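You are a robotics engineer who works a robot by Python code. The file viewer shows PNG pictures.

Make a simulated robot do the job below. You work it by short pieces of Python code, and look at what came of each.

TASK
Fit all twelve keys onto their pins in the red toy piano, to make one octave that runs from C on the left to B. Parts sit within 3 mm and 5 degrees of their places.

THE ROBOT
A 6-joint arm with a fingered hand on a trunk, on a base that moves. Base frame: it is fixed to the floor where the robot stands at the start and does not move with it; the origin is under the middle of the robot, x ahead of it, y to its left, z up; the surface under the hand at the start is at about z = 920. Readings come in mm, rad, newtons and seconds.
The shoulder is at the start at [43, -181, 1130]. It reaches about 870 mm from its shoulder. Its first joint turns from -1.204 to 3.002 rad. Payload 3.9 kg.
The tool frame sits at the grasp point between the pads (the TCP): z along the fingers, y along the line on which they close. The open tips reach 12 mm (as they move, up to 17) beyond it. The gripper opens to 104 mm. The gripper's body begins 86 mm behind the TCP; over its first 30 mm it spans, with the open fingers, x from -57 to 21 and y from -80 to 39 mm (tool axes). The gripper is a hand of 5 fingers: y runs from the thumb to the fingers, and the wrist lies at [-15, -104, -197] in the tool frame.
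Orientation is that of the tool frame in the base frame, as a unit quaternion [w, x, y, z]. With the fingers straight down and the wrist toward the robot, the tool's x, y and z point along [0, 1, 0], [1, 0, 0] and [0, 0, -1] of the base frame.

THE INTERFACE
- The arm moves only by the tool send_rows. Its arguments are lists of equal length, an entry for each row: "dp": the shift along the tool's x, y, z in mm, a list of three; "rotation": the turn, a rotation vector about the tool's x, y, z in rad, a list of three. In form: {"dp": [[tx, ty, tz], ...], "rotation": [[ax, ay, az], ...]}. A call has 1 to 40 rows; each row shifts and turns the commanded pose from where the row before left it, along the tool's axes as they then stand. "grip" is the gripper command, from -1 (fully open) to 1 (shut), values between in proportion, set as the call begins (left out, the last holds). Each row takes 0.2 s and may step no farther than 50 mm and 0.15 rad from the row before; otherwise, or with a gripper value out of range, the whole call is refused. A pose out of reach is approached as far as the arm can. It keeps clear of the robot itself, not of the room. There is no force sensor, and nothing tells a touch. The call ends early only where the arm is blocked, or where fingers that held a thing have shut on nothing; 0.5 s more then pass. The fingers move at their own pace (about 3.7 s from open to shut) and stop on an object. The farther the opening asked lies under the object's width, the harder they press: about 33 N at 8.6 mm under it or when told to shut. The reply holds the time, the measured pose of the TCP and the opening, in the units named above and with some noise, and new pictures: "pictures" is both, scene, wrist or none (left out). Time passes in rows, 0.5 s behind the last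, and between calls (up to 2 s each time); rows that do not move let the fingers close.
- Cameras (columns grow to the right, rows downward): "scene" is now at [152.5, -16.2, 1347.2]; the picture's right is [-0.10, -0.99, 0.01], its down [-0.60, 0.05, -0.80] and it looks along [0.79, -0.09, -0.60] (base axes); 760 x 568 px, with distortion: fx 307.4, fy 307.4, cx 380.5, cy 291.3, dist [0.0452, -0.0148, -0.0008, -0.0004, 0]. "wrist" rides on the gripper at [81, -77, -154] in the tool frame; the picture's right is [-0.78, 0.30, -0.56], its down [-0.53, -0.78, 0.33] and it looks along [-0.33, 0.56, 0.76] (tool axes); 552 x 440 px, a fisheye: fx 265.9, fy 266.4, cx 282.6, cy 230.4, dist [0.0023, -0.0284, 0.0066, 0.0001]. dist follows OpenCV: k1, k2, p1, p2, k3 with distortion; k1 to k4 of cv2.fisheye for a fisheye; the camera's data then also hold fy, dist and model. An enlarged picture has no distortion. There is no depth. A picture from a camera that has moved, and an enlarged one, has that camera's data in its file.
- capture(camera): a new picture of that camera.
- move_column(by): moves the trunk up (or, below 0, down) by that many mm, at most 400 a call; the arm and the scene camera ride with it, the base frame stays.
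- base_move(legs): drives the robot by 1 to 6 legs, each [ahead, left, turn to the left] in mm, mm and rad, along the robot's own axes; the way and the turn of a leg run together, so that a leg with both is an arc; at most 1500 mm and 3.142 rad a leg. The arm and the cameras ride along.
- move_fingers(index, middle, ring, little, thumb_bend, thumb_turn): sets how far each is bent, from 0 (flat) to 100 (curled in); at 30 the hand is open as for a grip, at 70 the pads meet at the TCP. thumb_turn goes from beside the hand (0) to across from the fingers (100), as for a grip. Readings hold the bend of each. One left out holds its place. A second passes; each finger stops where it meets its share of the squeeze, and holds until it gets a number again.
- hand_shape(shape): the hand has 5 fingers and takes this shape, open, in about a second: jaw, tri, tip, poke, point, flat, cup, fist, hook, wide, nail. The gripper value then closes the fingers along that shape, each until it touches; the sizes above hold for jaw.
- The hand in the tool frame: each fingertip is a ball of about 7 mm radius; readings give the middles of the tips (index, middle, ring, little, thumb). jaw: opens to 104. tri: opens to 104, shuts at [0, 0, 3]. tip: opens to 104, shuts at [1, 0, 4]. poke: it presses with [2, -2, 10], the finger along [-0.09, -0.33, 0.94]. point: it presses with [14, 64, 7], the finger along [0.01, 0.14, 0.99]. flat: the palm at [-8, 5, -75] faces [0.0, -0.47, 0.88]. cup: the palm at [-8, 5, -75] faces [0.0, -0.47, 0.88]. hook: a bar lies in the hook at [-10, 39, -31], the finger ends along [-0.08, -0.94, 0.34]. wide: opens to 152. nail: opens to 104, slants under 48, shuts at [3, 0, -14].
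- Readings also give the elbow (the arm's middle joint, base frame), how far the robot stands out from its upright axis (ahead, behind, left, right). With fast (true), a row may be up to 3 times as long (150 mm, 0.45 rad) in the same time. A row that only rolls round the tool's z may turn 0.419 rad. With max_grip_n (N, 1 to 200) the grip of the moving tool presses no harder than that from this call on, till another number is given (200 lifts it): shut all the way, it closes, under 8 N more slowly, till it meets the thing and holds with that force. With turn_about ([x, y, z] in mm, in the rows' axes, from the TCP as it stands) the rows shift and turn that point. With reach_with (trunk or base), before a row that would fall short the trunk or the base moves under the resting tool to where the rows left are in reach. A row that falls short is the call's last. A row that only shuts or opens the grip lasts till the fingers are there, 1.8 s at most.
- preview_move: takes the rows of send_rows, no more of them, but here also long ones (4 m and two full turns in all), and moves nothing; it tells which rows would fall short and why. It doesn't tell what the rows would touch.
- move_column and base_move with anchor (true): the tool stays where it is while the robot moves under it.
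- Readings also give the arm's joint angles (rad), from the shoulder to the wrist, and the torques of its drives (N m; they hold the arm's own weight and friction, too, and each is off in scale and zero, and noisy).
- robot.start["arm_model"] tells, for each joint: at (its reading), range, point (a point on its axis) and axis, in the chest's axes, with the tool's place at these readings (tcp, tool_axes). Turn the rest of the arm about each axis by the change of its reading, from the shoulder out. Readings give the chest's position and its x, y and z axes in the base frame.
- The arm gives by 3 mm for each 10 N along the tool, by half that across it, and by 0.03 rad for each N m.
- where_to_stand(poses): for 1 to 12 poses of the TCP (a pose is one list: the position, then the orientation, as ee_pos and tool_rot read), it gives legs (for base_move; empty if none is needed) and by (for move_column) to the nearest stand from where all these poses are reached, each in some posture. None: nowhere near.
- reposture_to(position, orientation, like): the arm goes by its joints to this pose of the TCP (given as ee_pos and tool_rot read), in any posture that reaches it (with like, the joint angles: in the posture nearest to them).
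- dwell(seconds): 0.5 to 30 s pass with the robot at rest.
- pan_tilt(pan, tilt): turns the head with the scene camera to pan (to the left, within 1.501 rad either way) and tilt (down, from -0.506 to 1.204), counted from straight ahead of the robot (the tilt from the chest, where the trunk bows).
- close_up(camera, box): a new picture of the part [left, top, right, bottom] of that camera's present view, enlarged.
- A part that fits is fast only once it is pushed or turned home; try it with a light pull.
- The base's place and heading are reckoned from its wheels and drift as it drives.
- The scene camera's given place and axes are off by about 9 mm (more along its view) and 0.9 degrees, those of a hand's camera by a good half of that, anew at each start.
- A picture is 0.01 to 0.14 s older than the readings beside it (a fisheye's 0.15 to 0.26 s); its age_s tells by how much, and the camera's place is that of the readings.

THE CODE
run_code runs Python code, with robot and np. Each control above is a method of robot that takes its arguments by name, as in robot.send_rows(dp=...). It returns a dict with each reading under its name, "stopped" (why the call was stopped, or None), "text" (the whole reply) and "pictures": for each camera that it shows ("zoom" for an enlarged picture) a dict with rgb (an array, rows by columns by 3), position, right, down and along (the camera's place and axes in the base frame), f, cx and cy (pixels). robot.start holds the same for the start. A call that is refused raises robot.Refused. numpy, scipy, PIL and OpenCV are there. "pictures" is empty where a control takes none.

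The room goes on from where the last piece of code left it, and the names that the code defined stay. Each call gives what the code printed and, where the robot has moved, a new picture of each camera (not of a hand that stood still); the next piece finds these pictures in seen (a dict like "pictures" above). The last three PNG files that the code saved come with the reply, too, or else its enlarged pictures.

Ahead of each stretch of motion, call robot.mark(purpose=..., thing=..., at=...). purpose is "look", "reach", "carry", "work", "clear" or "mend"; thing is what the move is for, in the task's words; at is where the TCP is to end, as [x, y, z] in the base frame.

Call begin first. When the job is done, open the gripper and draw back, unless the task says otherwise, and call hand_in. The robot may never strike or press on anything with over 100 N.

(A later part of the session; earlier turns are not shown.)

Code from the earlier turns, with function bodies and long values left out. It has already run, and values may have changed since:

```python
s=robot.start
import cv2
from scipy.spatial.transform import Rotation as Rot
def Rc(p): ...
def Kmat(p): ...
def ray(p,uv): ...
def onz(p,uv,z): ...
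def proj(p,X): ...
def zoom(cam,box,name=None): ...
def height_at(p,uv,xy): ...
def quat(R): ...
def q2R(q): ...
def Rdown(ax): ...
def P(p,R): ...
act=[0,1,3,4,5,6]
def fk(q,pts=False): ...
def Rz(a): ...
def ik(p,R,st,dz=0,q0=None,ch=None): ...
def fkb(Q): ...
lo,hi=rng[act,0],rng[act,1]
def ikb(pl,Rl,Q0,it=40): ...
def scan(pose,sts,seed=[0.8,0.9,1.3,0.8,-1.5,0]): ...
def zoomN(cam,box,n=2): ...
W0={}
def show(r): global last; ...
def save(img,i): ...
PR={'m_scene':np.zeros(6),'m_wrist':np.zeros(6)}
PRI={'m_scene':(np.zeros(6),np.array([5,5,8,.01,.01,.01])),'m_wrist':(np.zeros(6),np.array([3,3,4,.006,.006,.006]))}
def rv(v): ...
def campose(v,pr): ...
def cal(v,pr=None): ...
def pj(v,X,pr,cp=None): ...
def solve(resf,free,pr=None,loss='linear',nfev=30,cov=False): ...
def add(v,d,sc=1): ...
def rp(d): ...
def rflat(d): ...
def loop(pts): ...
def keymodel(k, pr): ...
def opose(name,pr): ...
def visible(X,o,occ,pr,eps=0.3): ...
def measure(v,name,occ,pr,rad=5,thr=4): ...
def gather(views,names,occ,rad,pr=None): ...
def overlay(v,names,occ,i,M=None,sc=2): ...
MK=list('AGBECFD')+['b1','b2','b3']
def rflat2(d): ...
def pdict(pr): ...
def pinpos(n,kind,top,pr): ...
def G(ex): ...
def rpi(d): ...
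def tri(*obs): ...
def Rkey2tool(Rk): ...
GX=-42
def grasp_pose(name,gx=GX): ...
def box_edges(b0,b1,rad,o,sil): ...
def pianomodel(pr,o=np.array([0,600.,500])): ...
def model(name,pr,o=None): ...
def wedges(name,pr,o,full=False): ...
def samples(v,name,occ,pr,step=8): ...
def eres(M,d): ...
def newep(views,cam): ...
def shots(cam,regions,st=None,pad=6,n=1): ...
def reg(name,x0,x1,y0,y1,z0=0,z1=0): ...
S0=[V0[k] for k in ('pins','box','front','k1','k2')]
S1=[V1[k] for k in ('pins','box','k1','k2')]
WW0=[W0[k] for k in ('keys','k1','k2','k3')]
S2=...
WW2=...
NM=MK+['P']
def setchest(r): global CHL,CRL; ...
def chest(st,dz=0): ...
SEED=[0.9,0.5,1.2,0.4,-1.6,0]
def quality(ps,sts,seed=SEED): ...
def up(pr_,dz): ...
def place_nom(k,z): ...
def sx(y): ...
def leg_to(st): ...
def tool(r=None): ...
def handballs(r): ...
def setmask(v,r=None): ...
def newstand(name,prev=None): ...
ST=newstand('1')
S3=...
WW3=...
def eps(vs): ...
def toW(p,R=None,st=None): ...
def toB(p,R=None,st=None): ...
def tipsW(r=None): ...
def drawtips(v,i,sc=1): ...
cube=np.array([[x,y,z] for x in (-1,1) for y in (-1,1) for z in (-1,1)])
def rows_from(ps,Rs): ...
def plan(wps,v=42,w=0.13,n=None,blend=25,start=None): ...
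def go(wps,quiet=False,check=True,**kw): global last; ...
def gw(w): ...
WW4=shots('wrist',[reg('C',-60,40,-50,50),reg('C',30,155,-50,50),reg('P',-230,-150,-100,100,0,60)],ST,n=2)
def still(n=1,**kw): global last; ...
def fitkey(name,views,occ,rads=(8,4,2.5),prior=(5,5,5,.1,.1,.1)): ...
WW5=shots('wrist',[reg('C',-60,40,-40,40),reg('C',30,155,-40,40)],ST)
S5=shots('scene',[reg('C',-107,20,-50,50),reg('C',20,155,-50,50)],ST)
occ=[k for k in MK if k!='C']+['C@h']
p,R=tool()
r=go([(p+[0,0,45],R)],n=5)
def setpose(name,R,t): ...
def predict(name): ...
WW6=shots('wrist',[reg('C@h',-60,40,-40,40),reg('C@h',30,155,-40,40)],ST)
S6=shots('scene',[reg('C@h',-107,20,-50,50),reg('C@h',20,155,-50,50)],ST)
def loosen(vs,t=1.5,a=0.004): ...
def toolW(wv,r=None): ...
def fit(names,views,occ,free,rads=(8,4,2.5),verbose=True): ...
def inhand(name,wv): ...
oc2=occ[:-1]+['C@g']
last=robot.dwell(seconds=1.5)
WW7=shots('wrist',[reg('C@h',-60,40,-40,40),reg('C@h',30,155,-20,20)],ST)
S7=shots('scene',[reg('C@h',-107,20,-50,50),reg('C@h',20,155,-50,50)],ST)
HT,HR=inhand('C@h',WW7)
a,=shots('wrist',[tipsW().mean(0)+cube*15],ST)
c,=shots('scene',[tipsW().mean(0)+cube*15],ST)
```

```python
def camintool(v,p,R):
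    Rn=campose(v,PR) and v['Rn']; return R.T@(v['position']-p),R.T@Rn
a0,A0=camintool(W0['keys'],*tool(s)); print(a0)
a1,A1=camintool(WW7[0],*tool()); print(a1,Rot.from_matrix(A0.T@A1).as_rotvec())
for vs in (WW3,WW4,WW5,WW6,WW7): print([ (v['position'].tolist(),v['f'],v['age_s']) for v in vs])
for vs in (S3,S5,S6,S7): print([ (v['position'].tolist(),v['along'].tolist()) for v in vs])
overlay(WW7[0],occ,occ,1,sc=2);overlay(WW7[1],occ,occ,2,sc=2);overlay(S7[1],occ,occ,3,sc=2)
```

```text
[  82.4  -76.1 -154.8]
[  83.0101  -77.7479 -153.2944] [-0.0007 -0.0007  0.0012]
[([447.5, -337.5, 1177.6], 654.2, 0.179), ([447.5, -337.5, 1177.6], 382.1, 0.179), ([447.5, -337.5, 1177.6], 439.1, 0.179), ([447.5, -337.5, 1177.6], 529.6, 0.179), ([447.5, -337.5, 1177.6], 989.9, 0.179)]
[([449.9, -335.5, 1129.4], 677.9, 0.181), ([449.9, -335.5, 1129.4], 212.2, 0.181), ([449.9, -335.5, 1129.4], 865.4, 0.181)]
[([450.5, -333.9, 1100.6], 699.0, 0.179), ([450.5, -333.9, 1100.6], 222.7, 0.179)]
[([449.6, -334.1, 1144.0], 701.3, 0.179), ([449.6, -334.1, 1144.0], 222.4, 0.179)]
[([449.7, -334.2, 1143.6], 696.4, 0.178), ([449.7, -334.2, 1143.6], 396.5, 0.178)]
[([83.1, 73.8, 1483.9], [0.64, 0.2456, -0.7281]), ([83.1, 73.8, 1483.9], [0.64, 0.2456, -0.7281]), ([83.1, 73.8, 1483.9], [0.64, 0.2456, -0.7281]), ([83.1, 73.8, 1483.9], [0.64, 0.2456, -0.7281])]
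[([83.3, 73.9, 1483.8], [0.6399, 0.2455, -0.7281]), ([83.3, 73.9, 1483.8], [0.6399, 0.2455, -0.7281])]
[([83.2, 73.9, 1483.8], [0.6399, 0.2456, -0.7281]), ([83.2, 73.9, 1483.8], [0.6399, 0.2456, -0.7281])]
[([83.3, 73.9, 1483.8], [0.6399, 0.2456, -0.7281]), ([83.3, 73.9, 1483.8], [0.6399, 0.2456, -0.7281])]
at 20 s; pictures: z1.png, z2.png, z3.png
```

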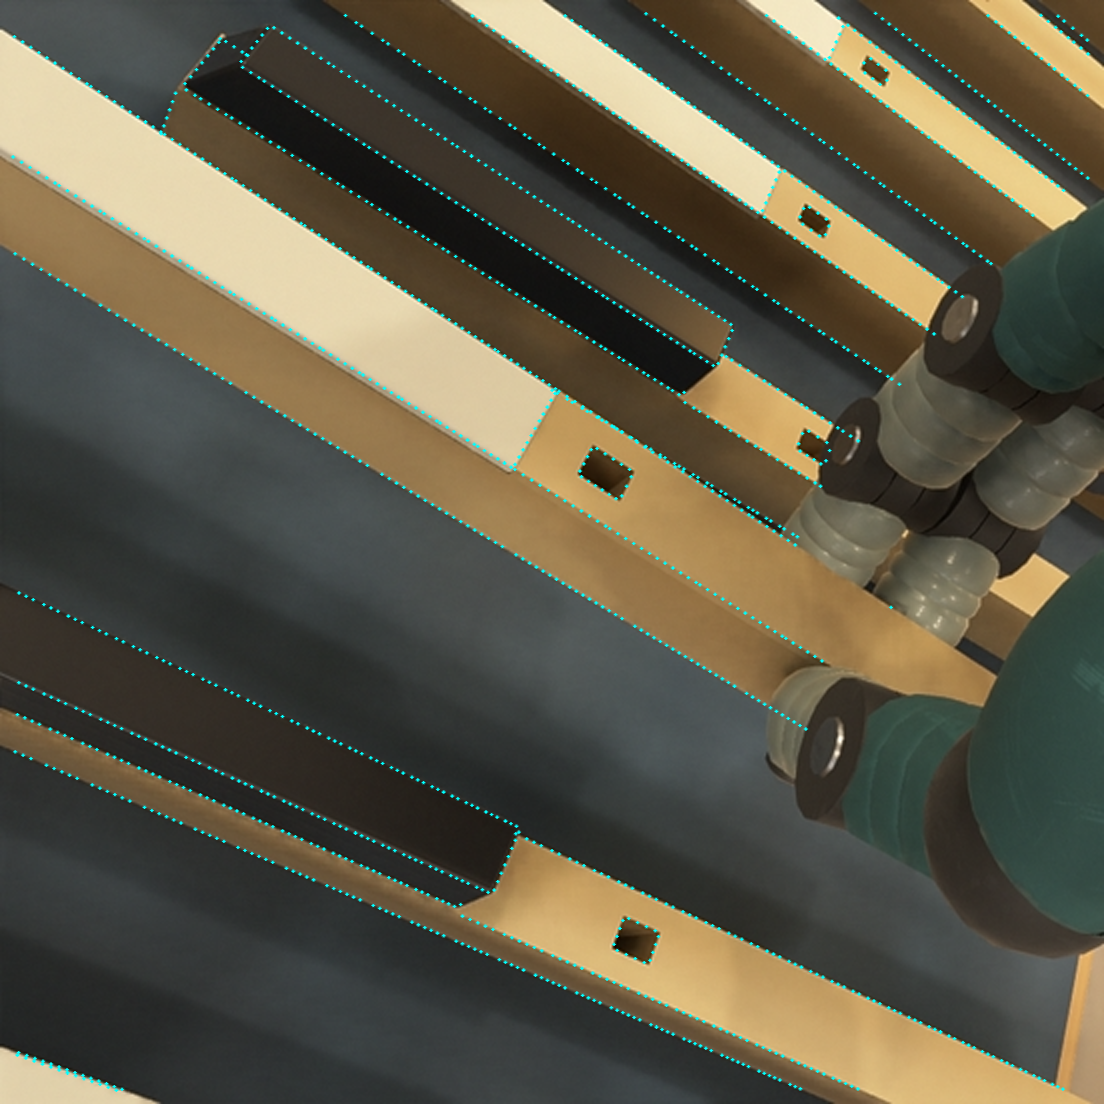

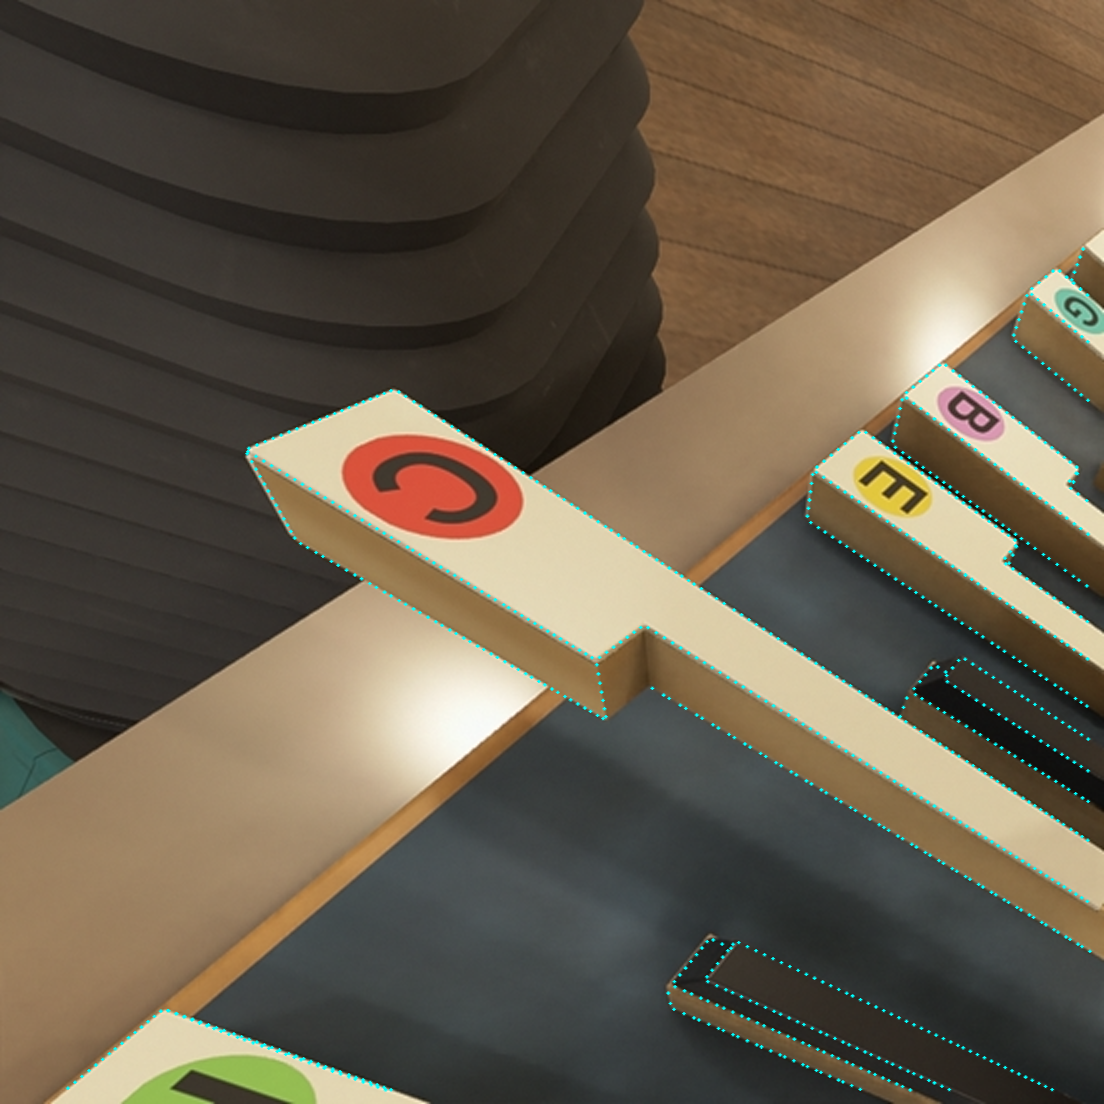

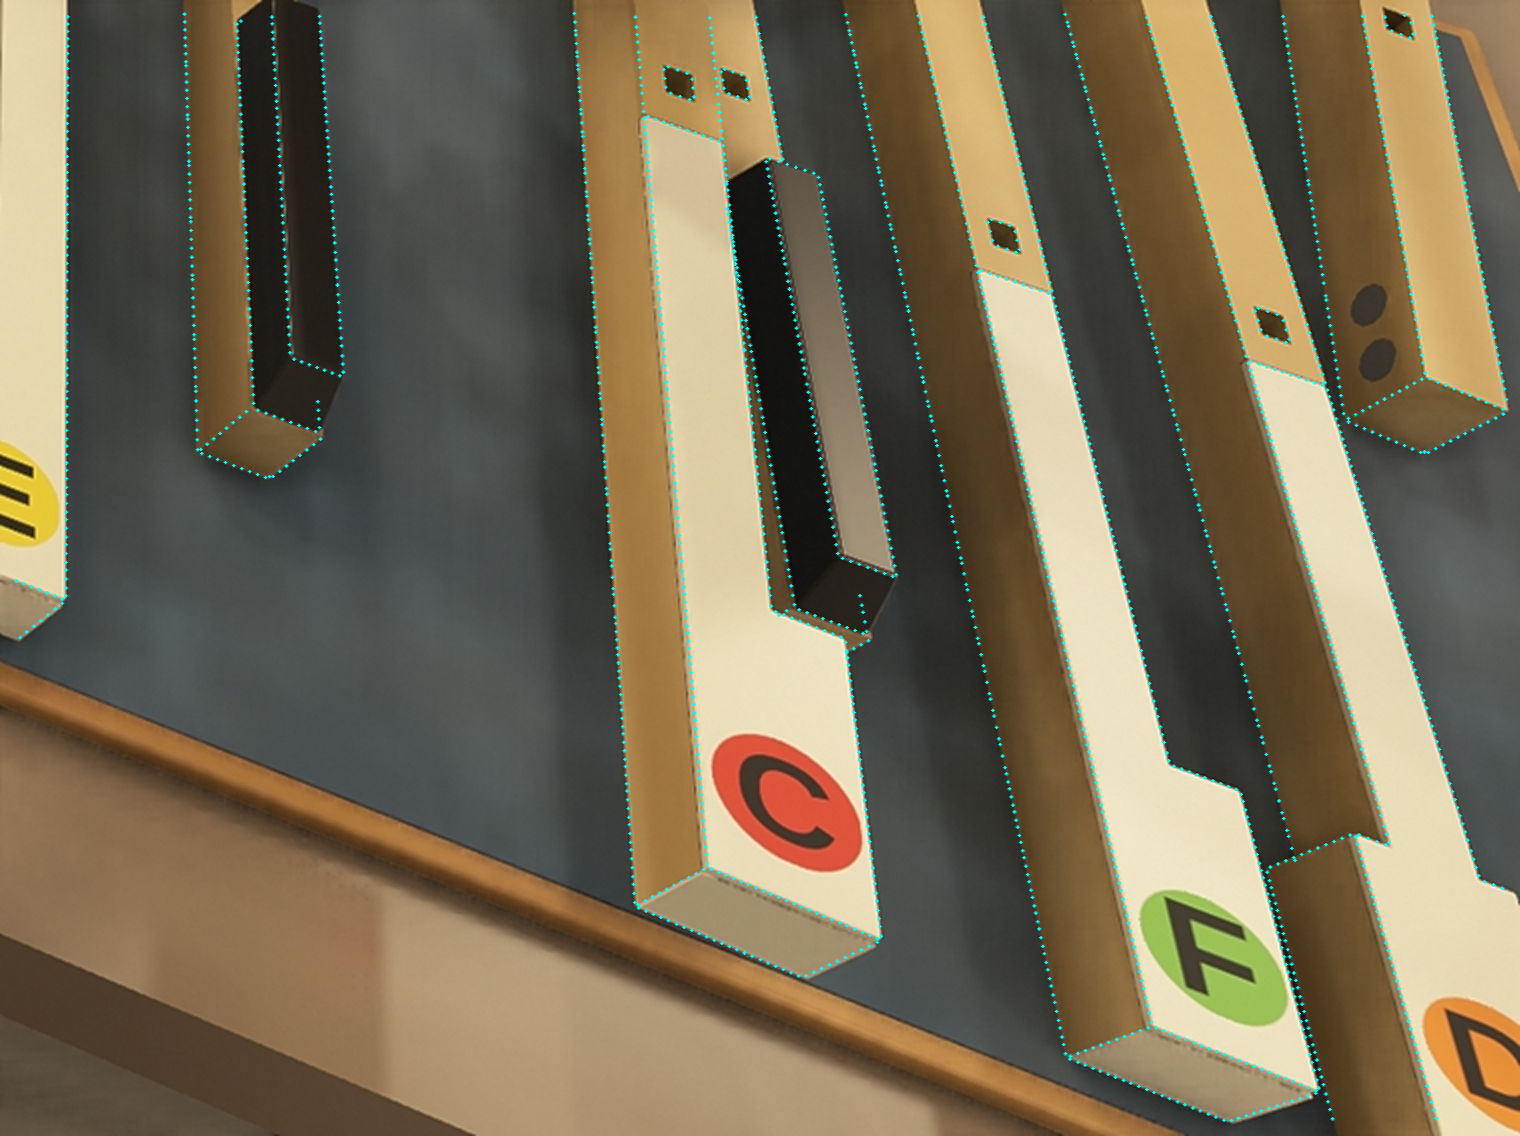

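```python
CT=np.array([81.,-77,-154]); CA=Rot.from_matrix([A0,A1]).mean().as_matrix()
def toolW(wv):
    R,t=campose(wv[0],PR); m=PR['m_wrist']; Rt=R@(CA@rv(m[3:])).T
    return t-Rt@(CT+CA@m[:3]),Rt
inhand('C@g',WW5); inhand('C@h',WW6); HT,HR=inhand('C@h',WW7)
def stand(): return tuple(last['robot x, y, heading'])
def restand(p,R,a,b):  # same pose relative to the robot, from stand a to stand b
    D=Rz(b[2]-a[2]); return D@(p-[a[0],a[1],0])+[b[0],b[1],0],D@R
def checkpath(wps,**kw):
    ps,Rs=plan(wps,**kw); cp=np.array(last['chest position']); cR=np.array(last['chest axes']).T; Q=np.array(last['joint angles'])[act][None]; rows=[]
    for p,R in zip(ps,Rs):
        Qn,e,pt=ikb(((p-cp)@cR)[None],(cR.T@R)[None],Q,it=25); rows.append(np.r_[Qn[0],e,np.minimum(Qn-lo,hi-Qn).min(),np.abs(Qn-Q).max(),cR@pt[0,2]+cp]); Q=Qn
    rows=np.array(rows); dp,ro=rows_from(ps,Rs); pv=robot.preview_move(dp=dp,rotation=ro)
    print('rows',len(dp),'max err %.1f min margin %.2f max step %.2f min elbow z %.0f'%(rows[:,6].max(),rows[:,7].min(),rows[1:,8].max(),rows[:,-1].min()),'|',pv['text'].replace('\n',' ')[:300])
    return rows
def tool_for(Rk,tk): R=Rk@HR.T; return tk-R@HT,R
def keytarget(slot,zb,pitch=0,dx=0,dy=0,yaw=0):
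    RP,tP=opose('P',PR); Rk=RP@Rz(yaw)@rv([0,pitch,0]); h=PR['kd'][0]
    b=pinpos(slot,'b',0,PR)+[dx,dy,zb]; return Rk,tP+RP@b+Rk@[0,0,h]
SP=(sx(440),440,.62)
hp,hR=toB(*tool_for(*keytarget('C',88)))
cp_,cR_=restand(hp,hR,SP,stand()); print(hp,cp_)
p,R=tool(); wps=[(p+[25,10,35],R),(cp_,cR_)]
print(checkpath(wps).round(2))
```

```text
in hand: hole [42.3312  0.3586 -0.2529] rot [ 0.0157 -0.0007  0.0081] top at tcp [ 0.    0.02 -0.28]
in hand: hole [42.2654  0.9838 -0.2311] rot [ 0.032  -0.0033  0.0307] top at tcp [ 0.02 -0.31 -0.39]
in hand: hole [42.3218  1.3269  0.0701] rot [ 0.0318 -0.0025  0.0303] top at tcp [ 0.02  0.05 -0.06]
[ 847.93    341.5199 1061.3575] [ 721.0154 -324.9209 1061.3575]
rows 19 max err 0.0 min margin 0.17 max step 0.13 min elbow z 1104 | every row is in reach fingertips at the last pose, as now bent (base frame): [[734.0, -322.0, 1058.0], [725.0, -337.0, 1057.0], [703.0, -342.0, 1126.0], [696.0, -352.0, 1131.0], [710.0, -318.0, 1059.0]]
[[   0.46    0.95    1.5     1.55   -1.73   -1.12    0.      0.28    0.03  236.16 -354.33 1121.01]
 [   0.51    0.92    1.47    1.52   -1.77   -1.11    0.      0.24    0.06  246.67 -345.98 1120.96]
 [   0.61    0.88    1.43    1.47   -1.84   -1.09    0.      0.17    0.1   265.31 -330.96 1123.39]
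 [   0.63    0.88    1.42    1.43   -1.79   -1.02    0.      0.22    0.08  267.85 -330.31 1125.81]
 [   0.61    0.89    1.44    1.41   -1.72   -0.92    0.      0.29    0.1   264.4  -334.3  1126.66]
 [   0.6     0.9     1.45    1.37   -1.65   -0.82    0.      0.36    0.1   261.44 -337.19 1126.78]
 [   0.58    0.9     1.47    1.32   -1.59   -0.71    0.      0.42    0.11  259.27 -338.7  1126.1 ]
 [   0.58    0.9     1.48    1.26   -1.54   -0.6     0.      0.47    0.11  258.22 -338.51 1124.5 ]
 [   0.57    0.89    1.49    1.18   -1.5    -0.49    0.      0.51    0.11  258.57 -336.31 1121.98]
 [   0.58    0.87    1.5     1.09   -1.47   -0.37    0.      0.54    0.11  260.56 -331.86 1118.61]
 [   0.59    0.85    1.5     0.99   -1.45   -0.26    0.      0.56    0.11  264.34 -325.02 1114.69]
 [   0.61    0.81    1.49    0.88   -1.45   -0.16    0.      0.56    0.11  269.92 -315.77 1110.69]
 [   0.64    0.77    1.47    0.76   -1.45   -0.06    0.      0.56    0.12  277.19 -304.32 1107.2 ]
 [   0.67    0.73    1.44    0.64   -1.45    0.03    0.      0.56    0.12  285.91 -291.03 1104.89]
 [   0.71    0.68    1.39    0.52   -1.46    0.12    0.      0.55    0.12  295.79 -276.38 1104.36]
 [   0.75    0.64    1.34    0.39   -1.46    0.2     0.      0.55    0.13  306.5  -260.94 1106.13]
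 [   0.81    0.59    1.27    0.27   -1.45    0.28    0.      0.55    0.12  317.78 -245.26 1110.62]
 [   0.86    0.55    1.18    0.14   -1.44    0.37    0.      0.57    0.12  329.42 -229.81 1118.22]
 [   0.91    0.52    1.11    0.06   -1.43    0.43    0.      0.58    0.08  337.33 -219.82 1125.24]
 [   0.93    0.51    1.07    0.02   -1.42    0.46    0.      0.58    0.04  341.31 -214.94 1129.41]]
at 20 s; pictures: scene, wrist
```

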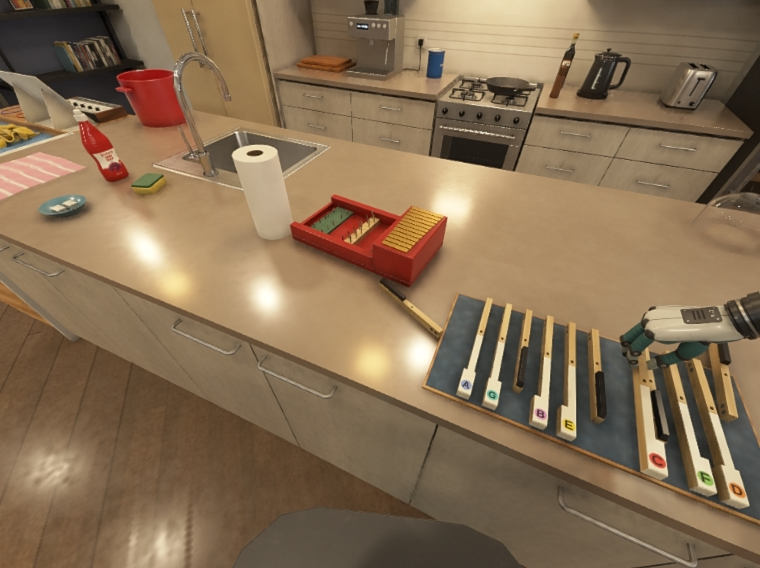

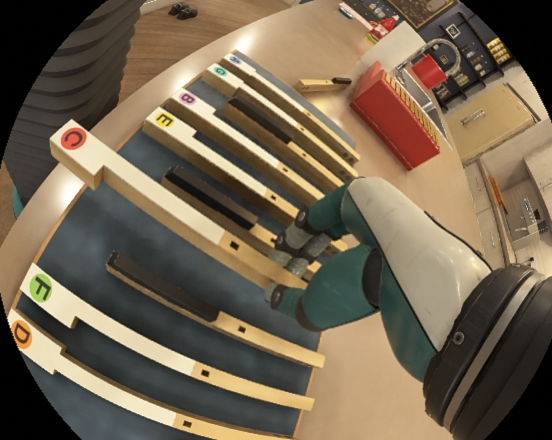

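```python
r=go(wps)
r=robot.base_move(legs=[leg_to(SP)]); show(r); print(SP, r['text'][-200:])
```

```text
t 21.1 stop stopped in row 6: the held thing left the tool; the commanded pose is now the measured one pos [ 594.9 -266.6 1032.7] err [-126.12   58.32  -28.66] [ 0.021   0.0238 -1.6133] w 0.0 q [0.592, 0.895, 0.0, 1.477, 1.349, -1.644, -0.773]
{'stopped': None, 'time': 31.7, 'ee_pos': [707.8, 360.8, 1032.8], 'tool_rot': [0.002, 0.05, 0.999, 0.001], 'grip_width': 0.0, 'joint angles': [0.593, 0.897, 0.0, 1.475, 1.351, -1.644, -0.775], 'robot x, y, heading': [38.1, 434.4, 0.639], 'chest position': [21.9, 417.2, 1281.9], 'elbow': [422.6, 170.9, 1127.4]}
(44.040000000000006, 440, 0.62) stands out: [554.0, 306.0, 284.0, 593.0]
chest position: [21.9, 417.2, 1281.9]
chest axes: [[0.8045, 0.5938, -0.0156], [-0.5938, 0.8046, 0.004], [0.015, 0.0061, 0.9999]]
head pan, tilt: [0.099, 0.801]
at 32 s; pictures: scene, wrist
```

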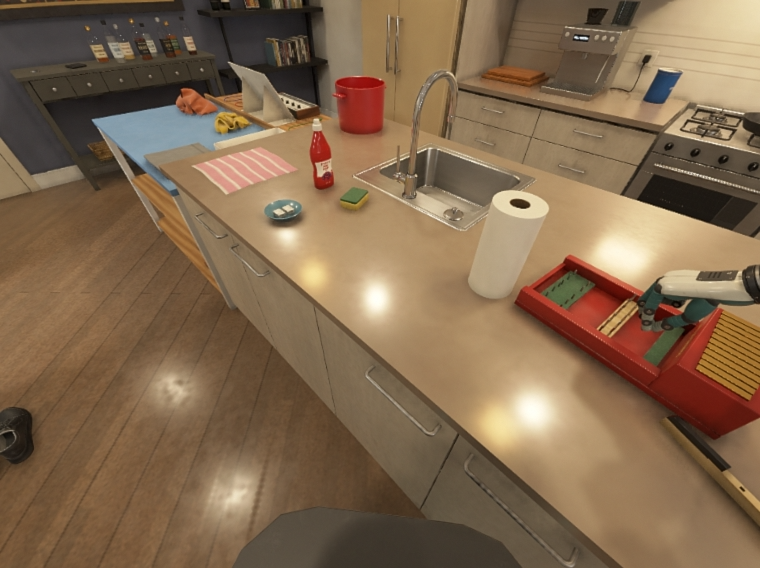

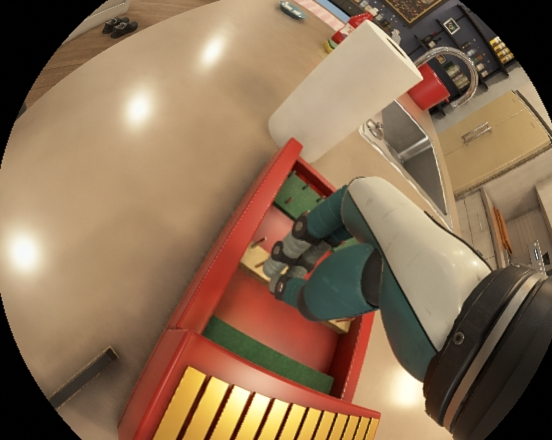

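```python
_go=go
def go(wps,**kw):
    r=_go(wps,**kw)
    if r['stopped'] or np.linalg.norm(tool()[0]-wps[-1][0])>8: raise RuntimeError('move fell short: %s'%r['stopped'])
    return r
robot.mark(purpose='mend',thing='C key',at=[540,-265,1000])
r=robot.pan_tilt(pan=-0.85,tilt=0.8); last=r
save(r['pictures']['scene']['rgb'],1)
ST=newstand('2','1')
S8=shots('scene',[reg('P',-30,165,-100,100),reg('P',-230,-30,-100,100,0,60),np.r_[reg('A',-150,151,0,0),reg('D',-200,200,0,0)]],ST,n=2,pad=12)
save(S8[2]['rgb'],2)
```

```text
at 33 s; pictures: scene, wrist, z1.png, z2.png
```

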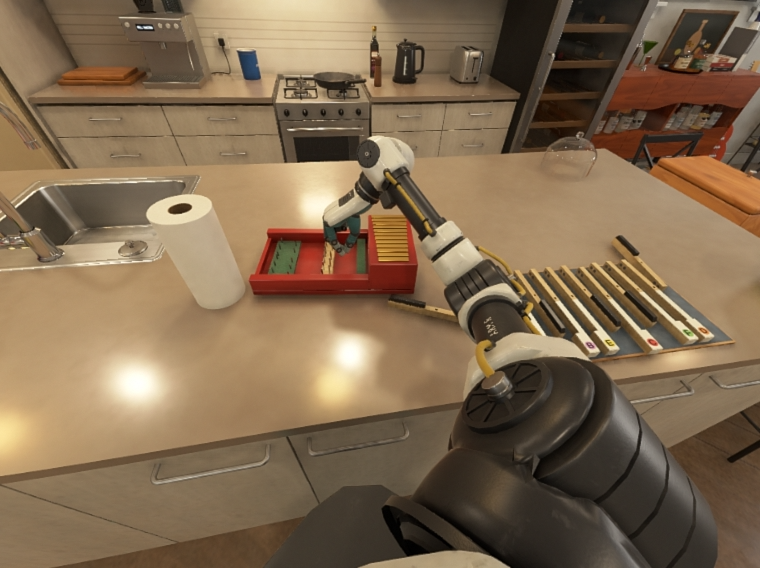

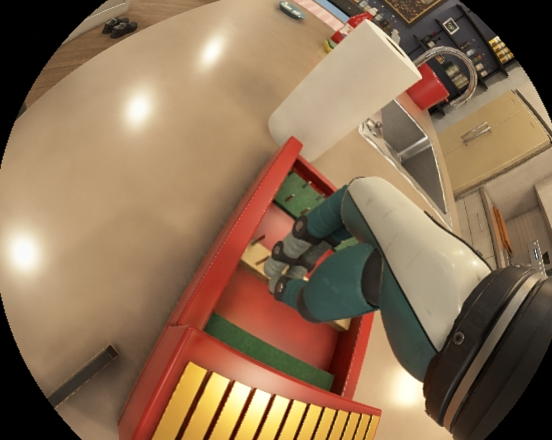

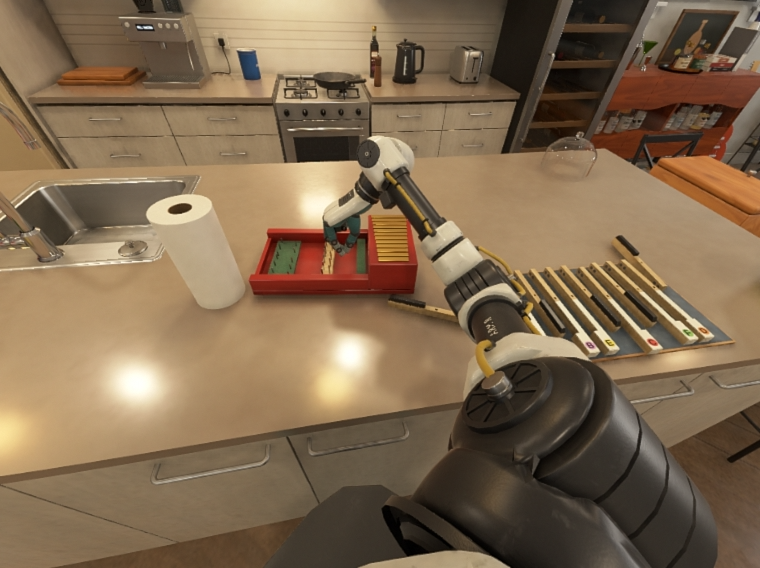

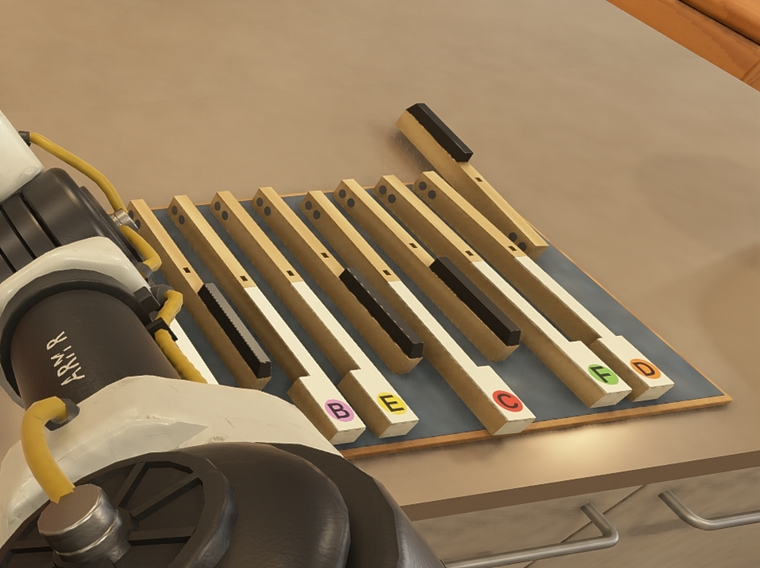

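```python
def coarse(v,names,occ,R=40):
    Ss=[(n,samples(v,n,occ,PR)) for n in names]; Ss=[a for a in Ss if len(a[1])]
    if not Ss: return []
    S=np.concatenate([a[1] for a in Ss]); im=cv2.GaussianBlur(v['rgb'].astype(np.float32),(0,0),1.3)
    gx=cv2.Sobel(im,-1,1,0)/8; gy=cv2.Sobel(im,-1,0,1)/8; a=(gx*gx).sum(2); b=(gx*gy).sum(2); c=(gy*gy).sum(2); m=a+c+25
    c2=np.pad(cv2.GaussianBlur((a-c)/m,(0,0),1.2),R); s2=np.pad(cv2.GaussianBlur(2*b/m,(0,0),1.2),R); sc=np.zeros((2*R+1,2*R+1))
    an=np.arctan2(S[:,3],-S[:,4]); wt=1/np.sqrt(np.exp(4*(np.cos(2*(an[:,None]-an[None]))-1)).sum(1))
    for (i,x,y,_,_),t,w in zip(S,an,wt):
        x=int(round(x));y=int(round(y)); sc+=w*(np.cos(2*t)*c2[y:y+2*R+1,x:x+2*R+1]+np.sin(2*t)*s2[y:y+2*R+1,x:x+2*R+1])
    j=np.unravel_index(sc.argmax(),sc.shape); sh=np.array([j[1]-R,j[0]-R]); print('shift',sh,'%.2f'%(sc.max()/wt.sum()),end='; ')
    return [(v,n,S[:,0].astype(int),S[:,1:3]+sh) for n,S in Ss]
def coarsefit(views,names,occ,free,R=40):
    M=sum([coarse(v,names,occ,R) for v in views],[]); solve(lambda d:eres(M,d)*.15,free); print()
def armmask(v,r=None):
    setmask(v,r)
_hb=handballs
def handballs(r):
    B=_hb(r); sh=np.array(r['chest position'])+np.array(r['chest axes']).T@[39.5,-176.4,1.8]; el=np.array(r['elbow'])
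    B=np.r_[B,[np.r_[el+(sh-el)*f,70] for f in np.linspace(0,1,8)]]; B[:,:3]=toW(B[:,:3]); return B
for v in S8: setmask(v)
MK2=[k for k in MK if k!='C']; NM2=MK2+['P']
coarsefit(S8,NM2,NM2,['st_2'],R=60); print(PR['st_2'])
fit(NM2,S8,NM2,['st_2']+eps(S8))
WW8=shots('wrist',[reg('P',-30,165,-100,100),reg('P',-120,10,-100,100,0,20),reg('P',-20,140,10,100)],ST,n=2)
for v in WW8: setmask(v)
loosen(WW8); fit(['P'],WW8,NM2,eps(WW8))
overlay(S8[0],NM2,NM2,1); overlay(S8[2],NM2,NM2,2); overlay(WW8[1],NM2,NM2,3)
```

```text
shift [-12   4] 0.70; shift [-10   2] 0.67; shift [-7 -5] 0.69; 
[-2.9393  1.1061 -0.0132]
s23:P 403/0.26/0.96; s23:P 242/0.25/0.88; s23:B 27/0.17/1.00; s23:E 92/0.09/1.00; s23:F 116/0.13/1.00; s23:D 123/0.12/0.89; s23:b2 104/0.13/1.00; s23:b3 108/0.10/1.00; s23:b4 78/0.14/0.97;
  st_2 [-3.5678  2.1689 -0.0147] sd [0.2005 0.2109 0.0003]
  e_s23 [-0.0003  0.0003  0.0272  0.      0.     -0.    ] sd [0.1    0.1    0.0833 0.0001 0.0001 0.0003]
w24:P 141/0.28/0.91; w24:P 135/0.33/0.95; w24:P 163/0.33/0.98;
  e_w24 [-1.332  -1.621   3.2011 -0.0005  0.0024 -0.0006] sd [0.2708 0.154  0.4419 0.0009 0.0015 0.0004]
at 33 s; pictures: z1.png, z2.png, z3.png
```

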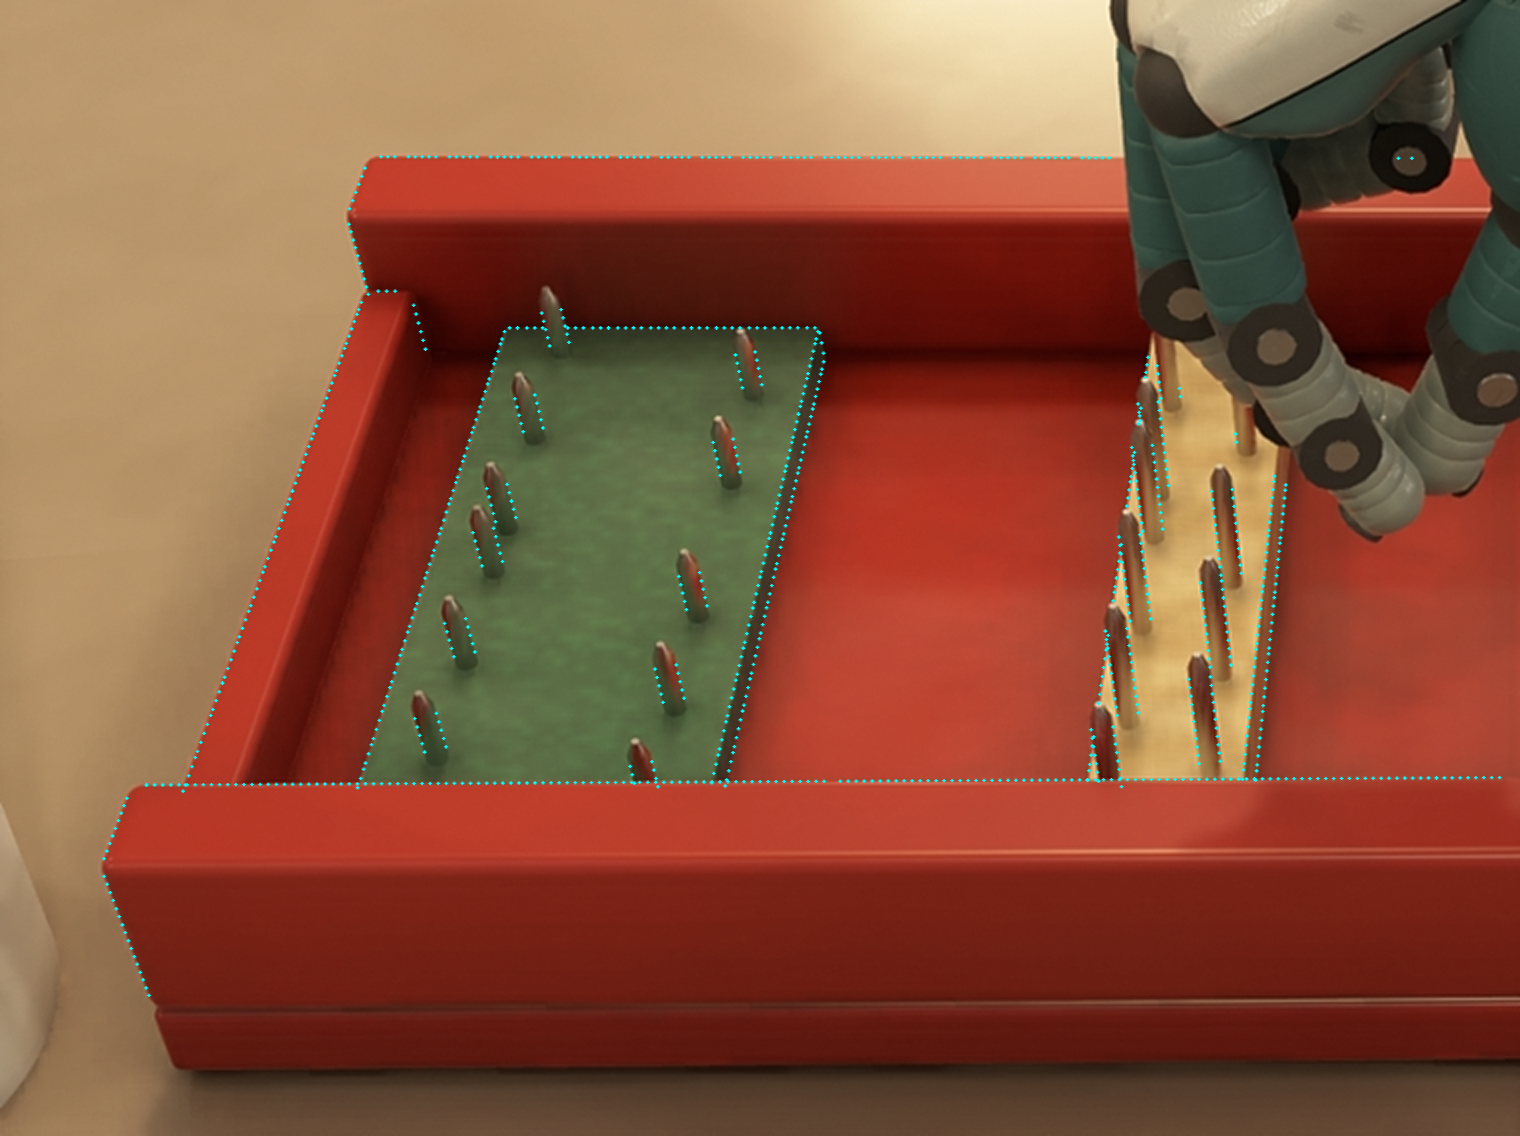

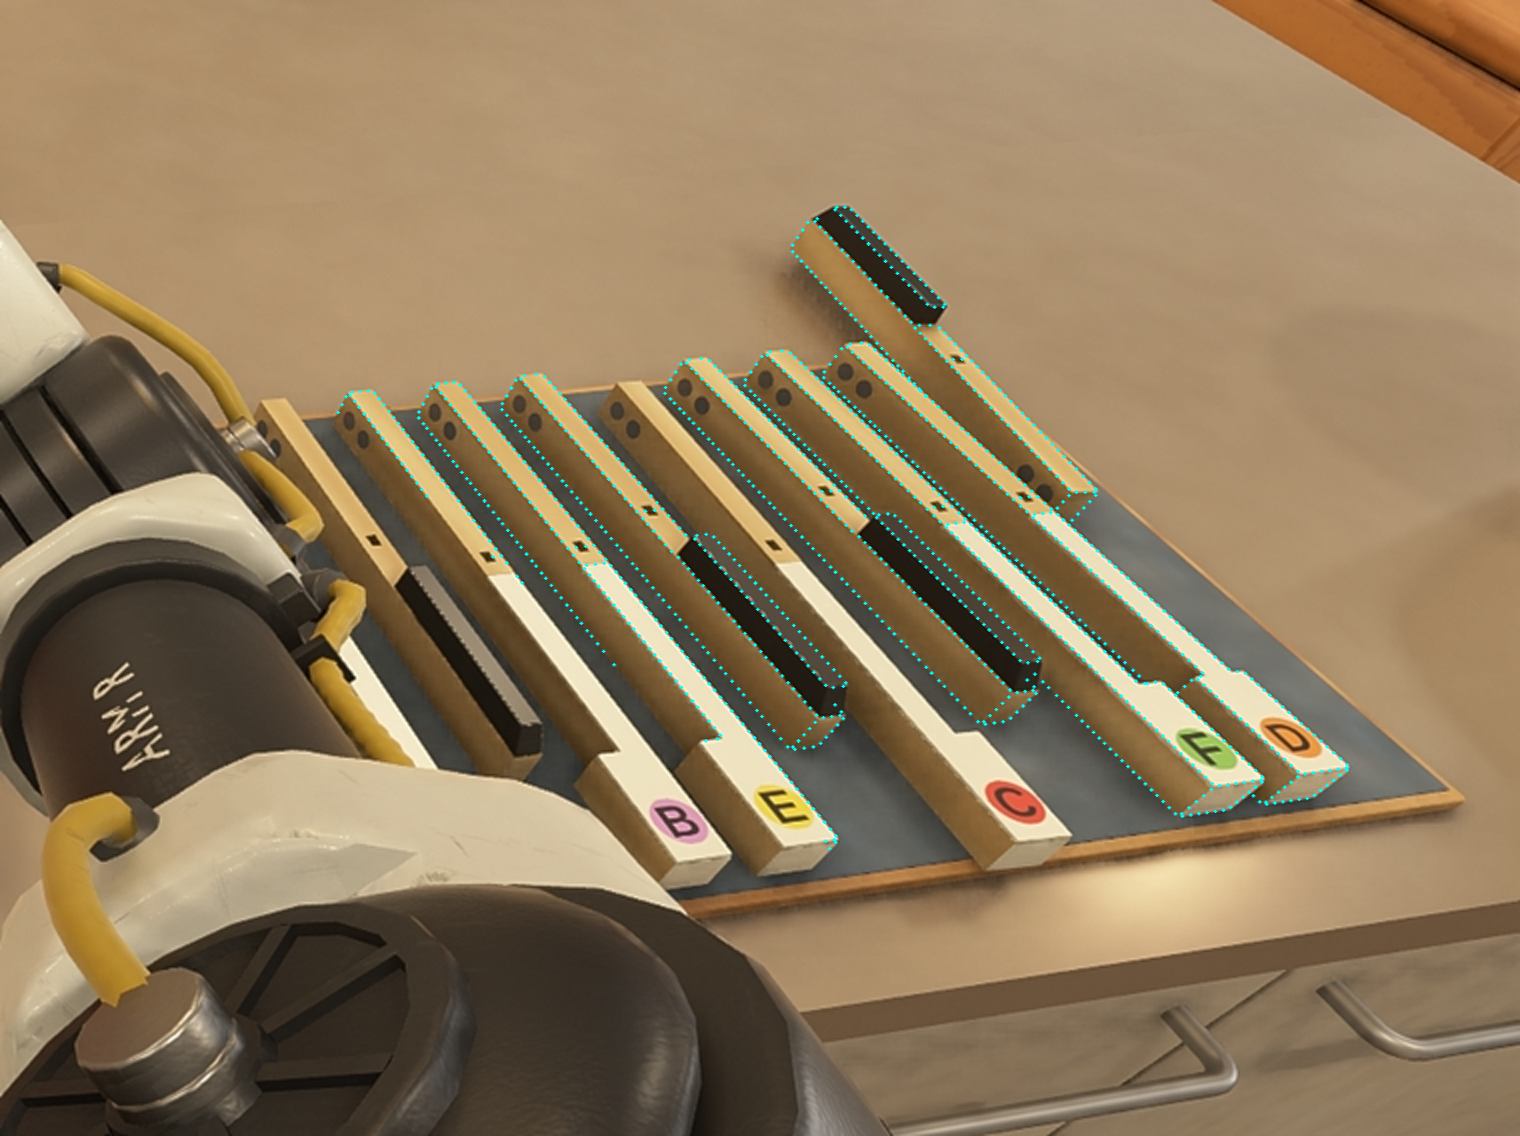

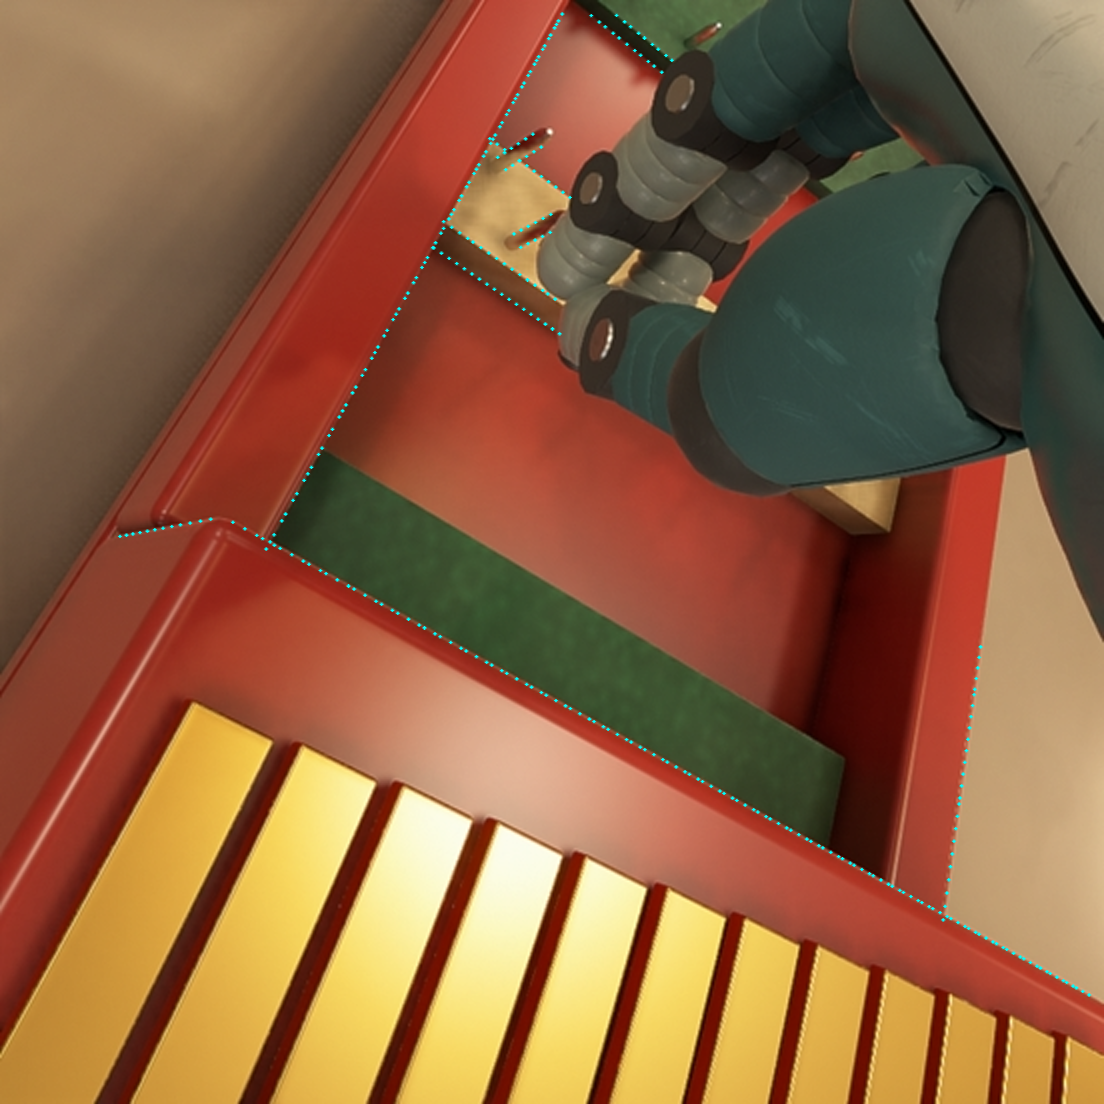

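```python
loosen(WW0+WW2+WW3+WW4+WW8+WW5+WW7,1.2,.0015)
def gath_all(rad):
    return gather(S0+S1+WW0+S2+WW2+S3+WW3+WW4,NM,NM,rad)+gather(S8+WW8,NM2,NM,rad)+gather(WW5+S5+WW7+S7,MK2,NM+['C@h'],rad)
CV=S0+S1+WW0+S2+WW2+S3+WW3+WW4+S8+WW8+WW5+S5+WW7+S7
for rad in (3,2):
    M=gath_all(rad)
    sd=solve(lambda d:np.r_[eres(M,d),rflat2(d),rpi(d)*.5],['kd','bd','pd','pr','st_1','st_2']+['o_'+k for k in NM]+['m_scene','m_wrist']+eps(CV)+(['w_'+k for k in MK] if rad==2 else []),loss=0.7,nfev=8,cov=True)
    print(rad,len(eres(M,PR)),np.median(np.abs(eres(M,PR))))
for k in sd: print(k,PR[k],sd[k] if k[0]=='m' else '')
fit(['C@g'],WW5+S5,oc2,['o_C@g'],rads=(5,2.5)); fit(['C@h'],WW7+S7,occ,['o_C@h'],rads=(5,2.5)); inhand('C@g',WW5); inhand('C@h',WW7)
PR['o_C@0']=PR['o_C'].copy()
a=onz(cal(S8[2]),[[386.5,272.5],[315,191]],PR['o_C'][2]); PR['o_C']=np.r_[a[0],np.arctan2(*(a[0]-a[1])[1::-1]),0,0]; PRI['o_C']=(PR['o_C'].copy(),np.array([10,10,.1,.1,3e-4,3e-4]))
fit(['C'],S8[2:],NM,['o_C']);
```

```text
3 28072 0.13365612826470463
2 27955 0.12946181679650481
kd [ 19.9063 107.9945 103.0477 152.0486  22.6389   2.2991  10.3791   1.    ] 
bd [ 92.0273 115.9309  26.1131 115.5928  11.4351   5.5095   4.4573   5.6989   3.0825] 
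pd [ -15.9924  126.9984   85.9817   28.2274    8.3052   -7.8125  -15.4917   76.0833  139.8965  -21.9745    5.9892   84.4259  106.8663   20.0707  166.8861
 -114.1032 -227.947    66.4234  -30.0344    2.605   155.5923    1.0006    1.9465] 
pr [2.9027 4.2082] 
st_1 [ 0.0248 -0.4334 -0.0051] 
st_2 [-3.6882  3.031  -0.0147] 
o_A [539.7104   5.4548 947.8919   3.0764  -0.      -0.0001] 
o_G [536.8003 -38.4927 947.9479   3.076    0.       0.0001] 
o_B [ 531.0889 -126.2719  947.9131    3.0762    0.0001    0.    ] 
o_E [ 528.2366 -170.1565  947.8903    3.0757    0.0002    0.0001] 
o_C [ 494.198  -262.5358  947.8972    3.0568    0.0003    0.    ] 
o_F [ 516.794  -345.7609  947.9547    3.076     0.0002   -0.0001] 
o_D [ 513.87   -389.6238  947.9818    3.0759    0.0002   -0.    ] 
o_b1 [549.8396 -83.4383 948.0086   3.0765  -0.0001   0.    ] 
o_b2 [ 541.2462 -215.1234  948.0159    3.0767   -0.0002   -0.0003] 
o_b3 [ 535.5418 -302.9206  948.0152    3.0766   -0.0002   -0.0002] 
o_b4 [ 601.2016 -437.6015  948.0084   -0.1927    0.0001    0.    ] 
o_P [784.5302 394.5177 953.5419   1.378    0.0004   0.0003] 
m_scene [-2.4181  3.6765  6.5892  0.0222  0.0168 -0.0115] [0.807  0.7053 0.6852 0.0002 0.0009 0.0009]
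m_wrist [ 0.4311  1.8156 -0.6422  0.0058 -0.0008  0.0119] [0.6918 0.9142 0.8078 0.0009 0.0008 0.0011]
e_s1 [ 0.0062 -0.0205 -0.0074  0.0001 -0.      0.0001] 
e_s14 [ 0.0009  0.012  -0.0123 -0.      0.0001  0.0001] 
e_s2 [-0.0065 -0.0235  0.0191 -0.0001 -0.0001 -0.    ] 
e_s20 [ 0.0108 -0.0167 -0.0089 -0.0001  0.0001  0.    ] 
e_s23 [ 0.0018  0.0028  0.0111 -0.     -0.0001  0.    ] 
e_s4 [ 0.0034  0.0424  0.0021 -0.0001 -0.0001 -0.0001] 
e_s6 [-0.0163  0.0012 -0.0032  0.0001  0.     -0.0001] 
e_w10 [ 0.1735  0.201  -0.5996  0.0016  0.0001 -0.0015] 
e_w13 [ 0.0923 -0.3374 -0.6548  0.0011  0.0002 -0.0007] 
e_w19 [ 0.4825  0.6023  1.2968 -0.0003 -0.0003  0.0005] 
e_w24 [-0.3025 -0.3498  1.121  -0.0003  0.0008  0.0002] 
e_w3 [-0.9023  0.2481 -0.6023 -0.0014  0.0006 -0.0003] 
e_w5 [ 0.4892 -0.0657  0.6553 -0.0001  0.0014  0.0007] 
e_w7 [-0.0794  0.0264 -1.2326  0.0005  0.001   0.0008] 
w_A [12.505  -1.7149] 
w_G [12.5882  1.7449] 
w_B [12.5154 -5.1217] 
w_E [12.4792 -5.0535] 
w_C [12.4685  5.115 ] 
w_F [12.4816  5.0922] 
w_D [12.4909  0.0735] 
w_b1 [12.5587 -0.    ] 
w_b2 [12.5756 -0.    ] 
w_b3 [12.5238  0.    ] 
w_b4 [12.5645  0.    ] 
w13:C@g 152/0.28/0.99; w13:C@g 127/0.09/0.96; s14:C@g 104/0.23/1.00; s14:C@g 201/0.19/0.98;
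  o_C@g [ 494.2829 -262.6509  947.9082    3.0507    0.0036    0.0148] sd [0.0556 0.0213 0.0359 0.0004 0.0006 0.0018]
w19:C@h 153/0.27/1.00; w19:C@h 182/0.15/0.84; s20:C@h 103/0.19/1.00; s20:C@h 205/0.17/0.95;
  o_C@h [ 493.9985 -260.9888  992.5568    3.0294    0.0067    0.0292] sd [0.0428 0.0205 0.033  0.0003 0.0005 0.0017]
in hand: hole [42.2844  0.5596 -1.7373] rot [ 0.0163 -0.0006  0.0091] top at tcp [ 0.    0.18 -1.77]
in hand: hole [42.3215  1.54   -1.3918] rot [ 0.0309 -0.0025  0.0311] top at tcp [ 0.02  0.22 -1.52]
s23:C 113/0.13/0.99;
  o_C [ 511.5792 -254.1398  947.9012    3.0405    0.        0.    ] sd [0.2373 0.1816 0.0997 0.0015 0.0003 0.0003]
at 33 s; pictures: none, as the robot has not moved
```

```python
TOPZ=-5.7
def grasp_pose(name,gx=GX):
    R,t=opose(name,PR); return t+R@[gx,0,TOPZ],Rkey2tool(R)
def best_pick(name,frm,gx=GX,seed=SEED,want=.22):
    g=grasp_pose(name,gx)
    sts=[(sx(y)+dx,y,h,0) for y in np.arange(-200,501,25) for h in np.arange(-.2,.75,.04) for dx in (-5,-35,-70)]
    ql,Qs=quality([up(g,0),up(g,50)],sts,seed); A=np.array(sts); cost=np.hypot(A[:,0]-frm[0],A[:,1]-frm[1])+200*np.abs(A[:,2]-frm[2])
    j=np.argmax(np.minimum(ql,want)*4000-cost); print('stand',A[j,:3],'quality %.2f'%ql[j],Qs[0][j].round(2)); return tuple(A[j,:3])
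def standB(sw): p=toB([sw[0],sw[1],0]); return (p[0],p[1],sw[2]-PR['st_'+ST][2])
def standW(): sb=stand(); p=toW([sb[0],sb[1],0]); return (p[0],p[1],sb[2]+PR['st_'+ST][2])
NS=[2]
def drive(sw):
    global ST,last
    r=robot.base_move(legs=[leg_to(standB(sw))]); last=r; NS[0]+=1; ST=newstand(str(NS[0]),ST)
    print('t',r['time'],'drive',r['stopped'],np.round(standW(),3),'want',np.round(sw,3))
    if r['stopped']: raise RuntimeError(r['text'])
setchest(last)
SK=best_pick('C',standW())
gp,gR=grasp_pose('C'); a,b=restand(gp,gR,SK,standW()); print(a)
robot.mark(purpose='mend',thing='C key',at=toB(gp).tolist())
p,R=tool(); wps=[(p+[0,0,22],R)]
checkpath(wps)
r=go(wps,n=5,grip=gw(24)); drive(SK)
```

```text
stand [ 18.25 125.     0.28] quality 0.22 [   0.4     1.01    1.24    1.58   -1.68   -1.37   46.11 1132.02]
[674.0034 256.3693 942.2015]
rows 3 max err 0.0 min margin 0.32 max step 0.02 min elbow z 1126 | every row is in reach fingertips at the last pose, as now bent (base frame): [[700.0, 365.0, 1051.0], [717.0, 362.0, 1052.0], [731.0, 352.0, 1116.0], [742.0, 350.0, 1122.0], [707.0, 355.0, 1053.0]]
t 34.8 stop None pos [ 707.7  361.  1055.1] err [ 0.1 -0.2  0.3] [0. 0. 0.] w 22.8 q [0.635, 0.904, 0.0, 1.485, 1.358, -1.684, -0.745]
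t 38.2 drive None [ 15.717 125.759   0.273] want [ 18.25 125.     0.28]
at 38 s; pictures: scene, wrist
```

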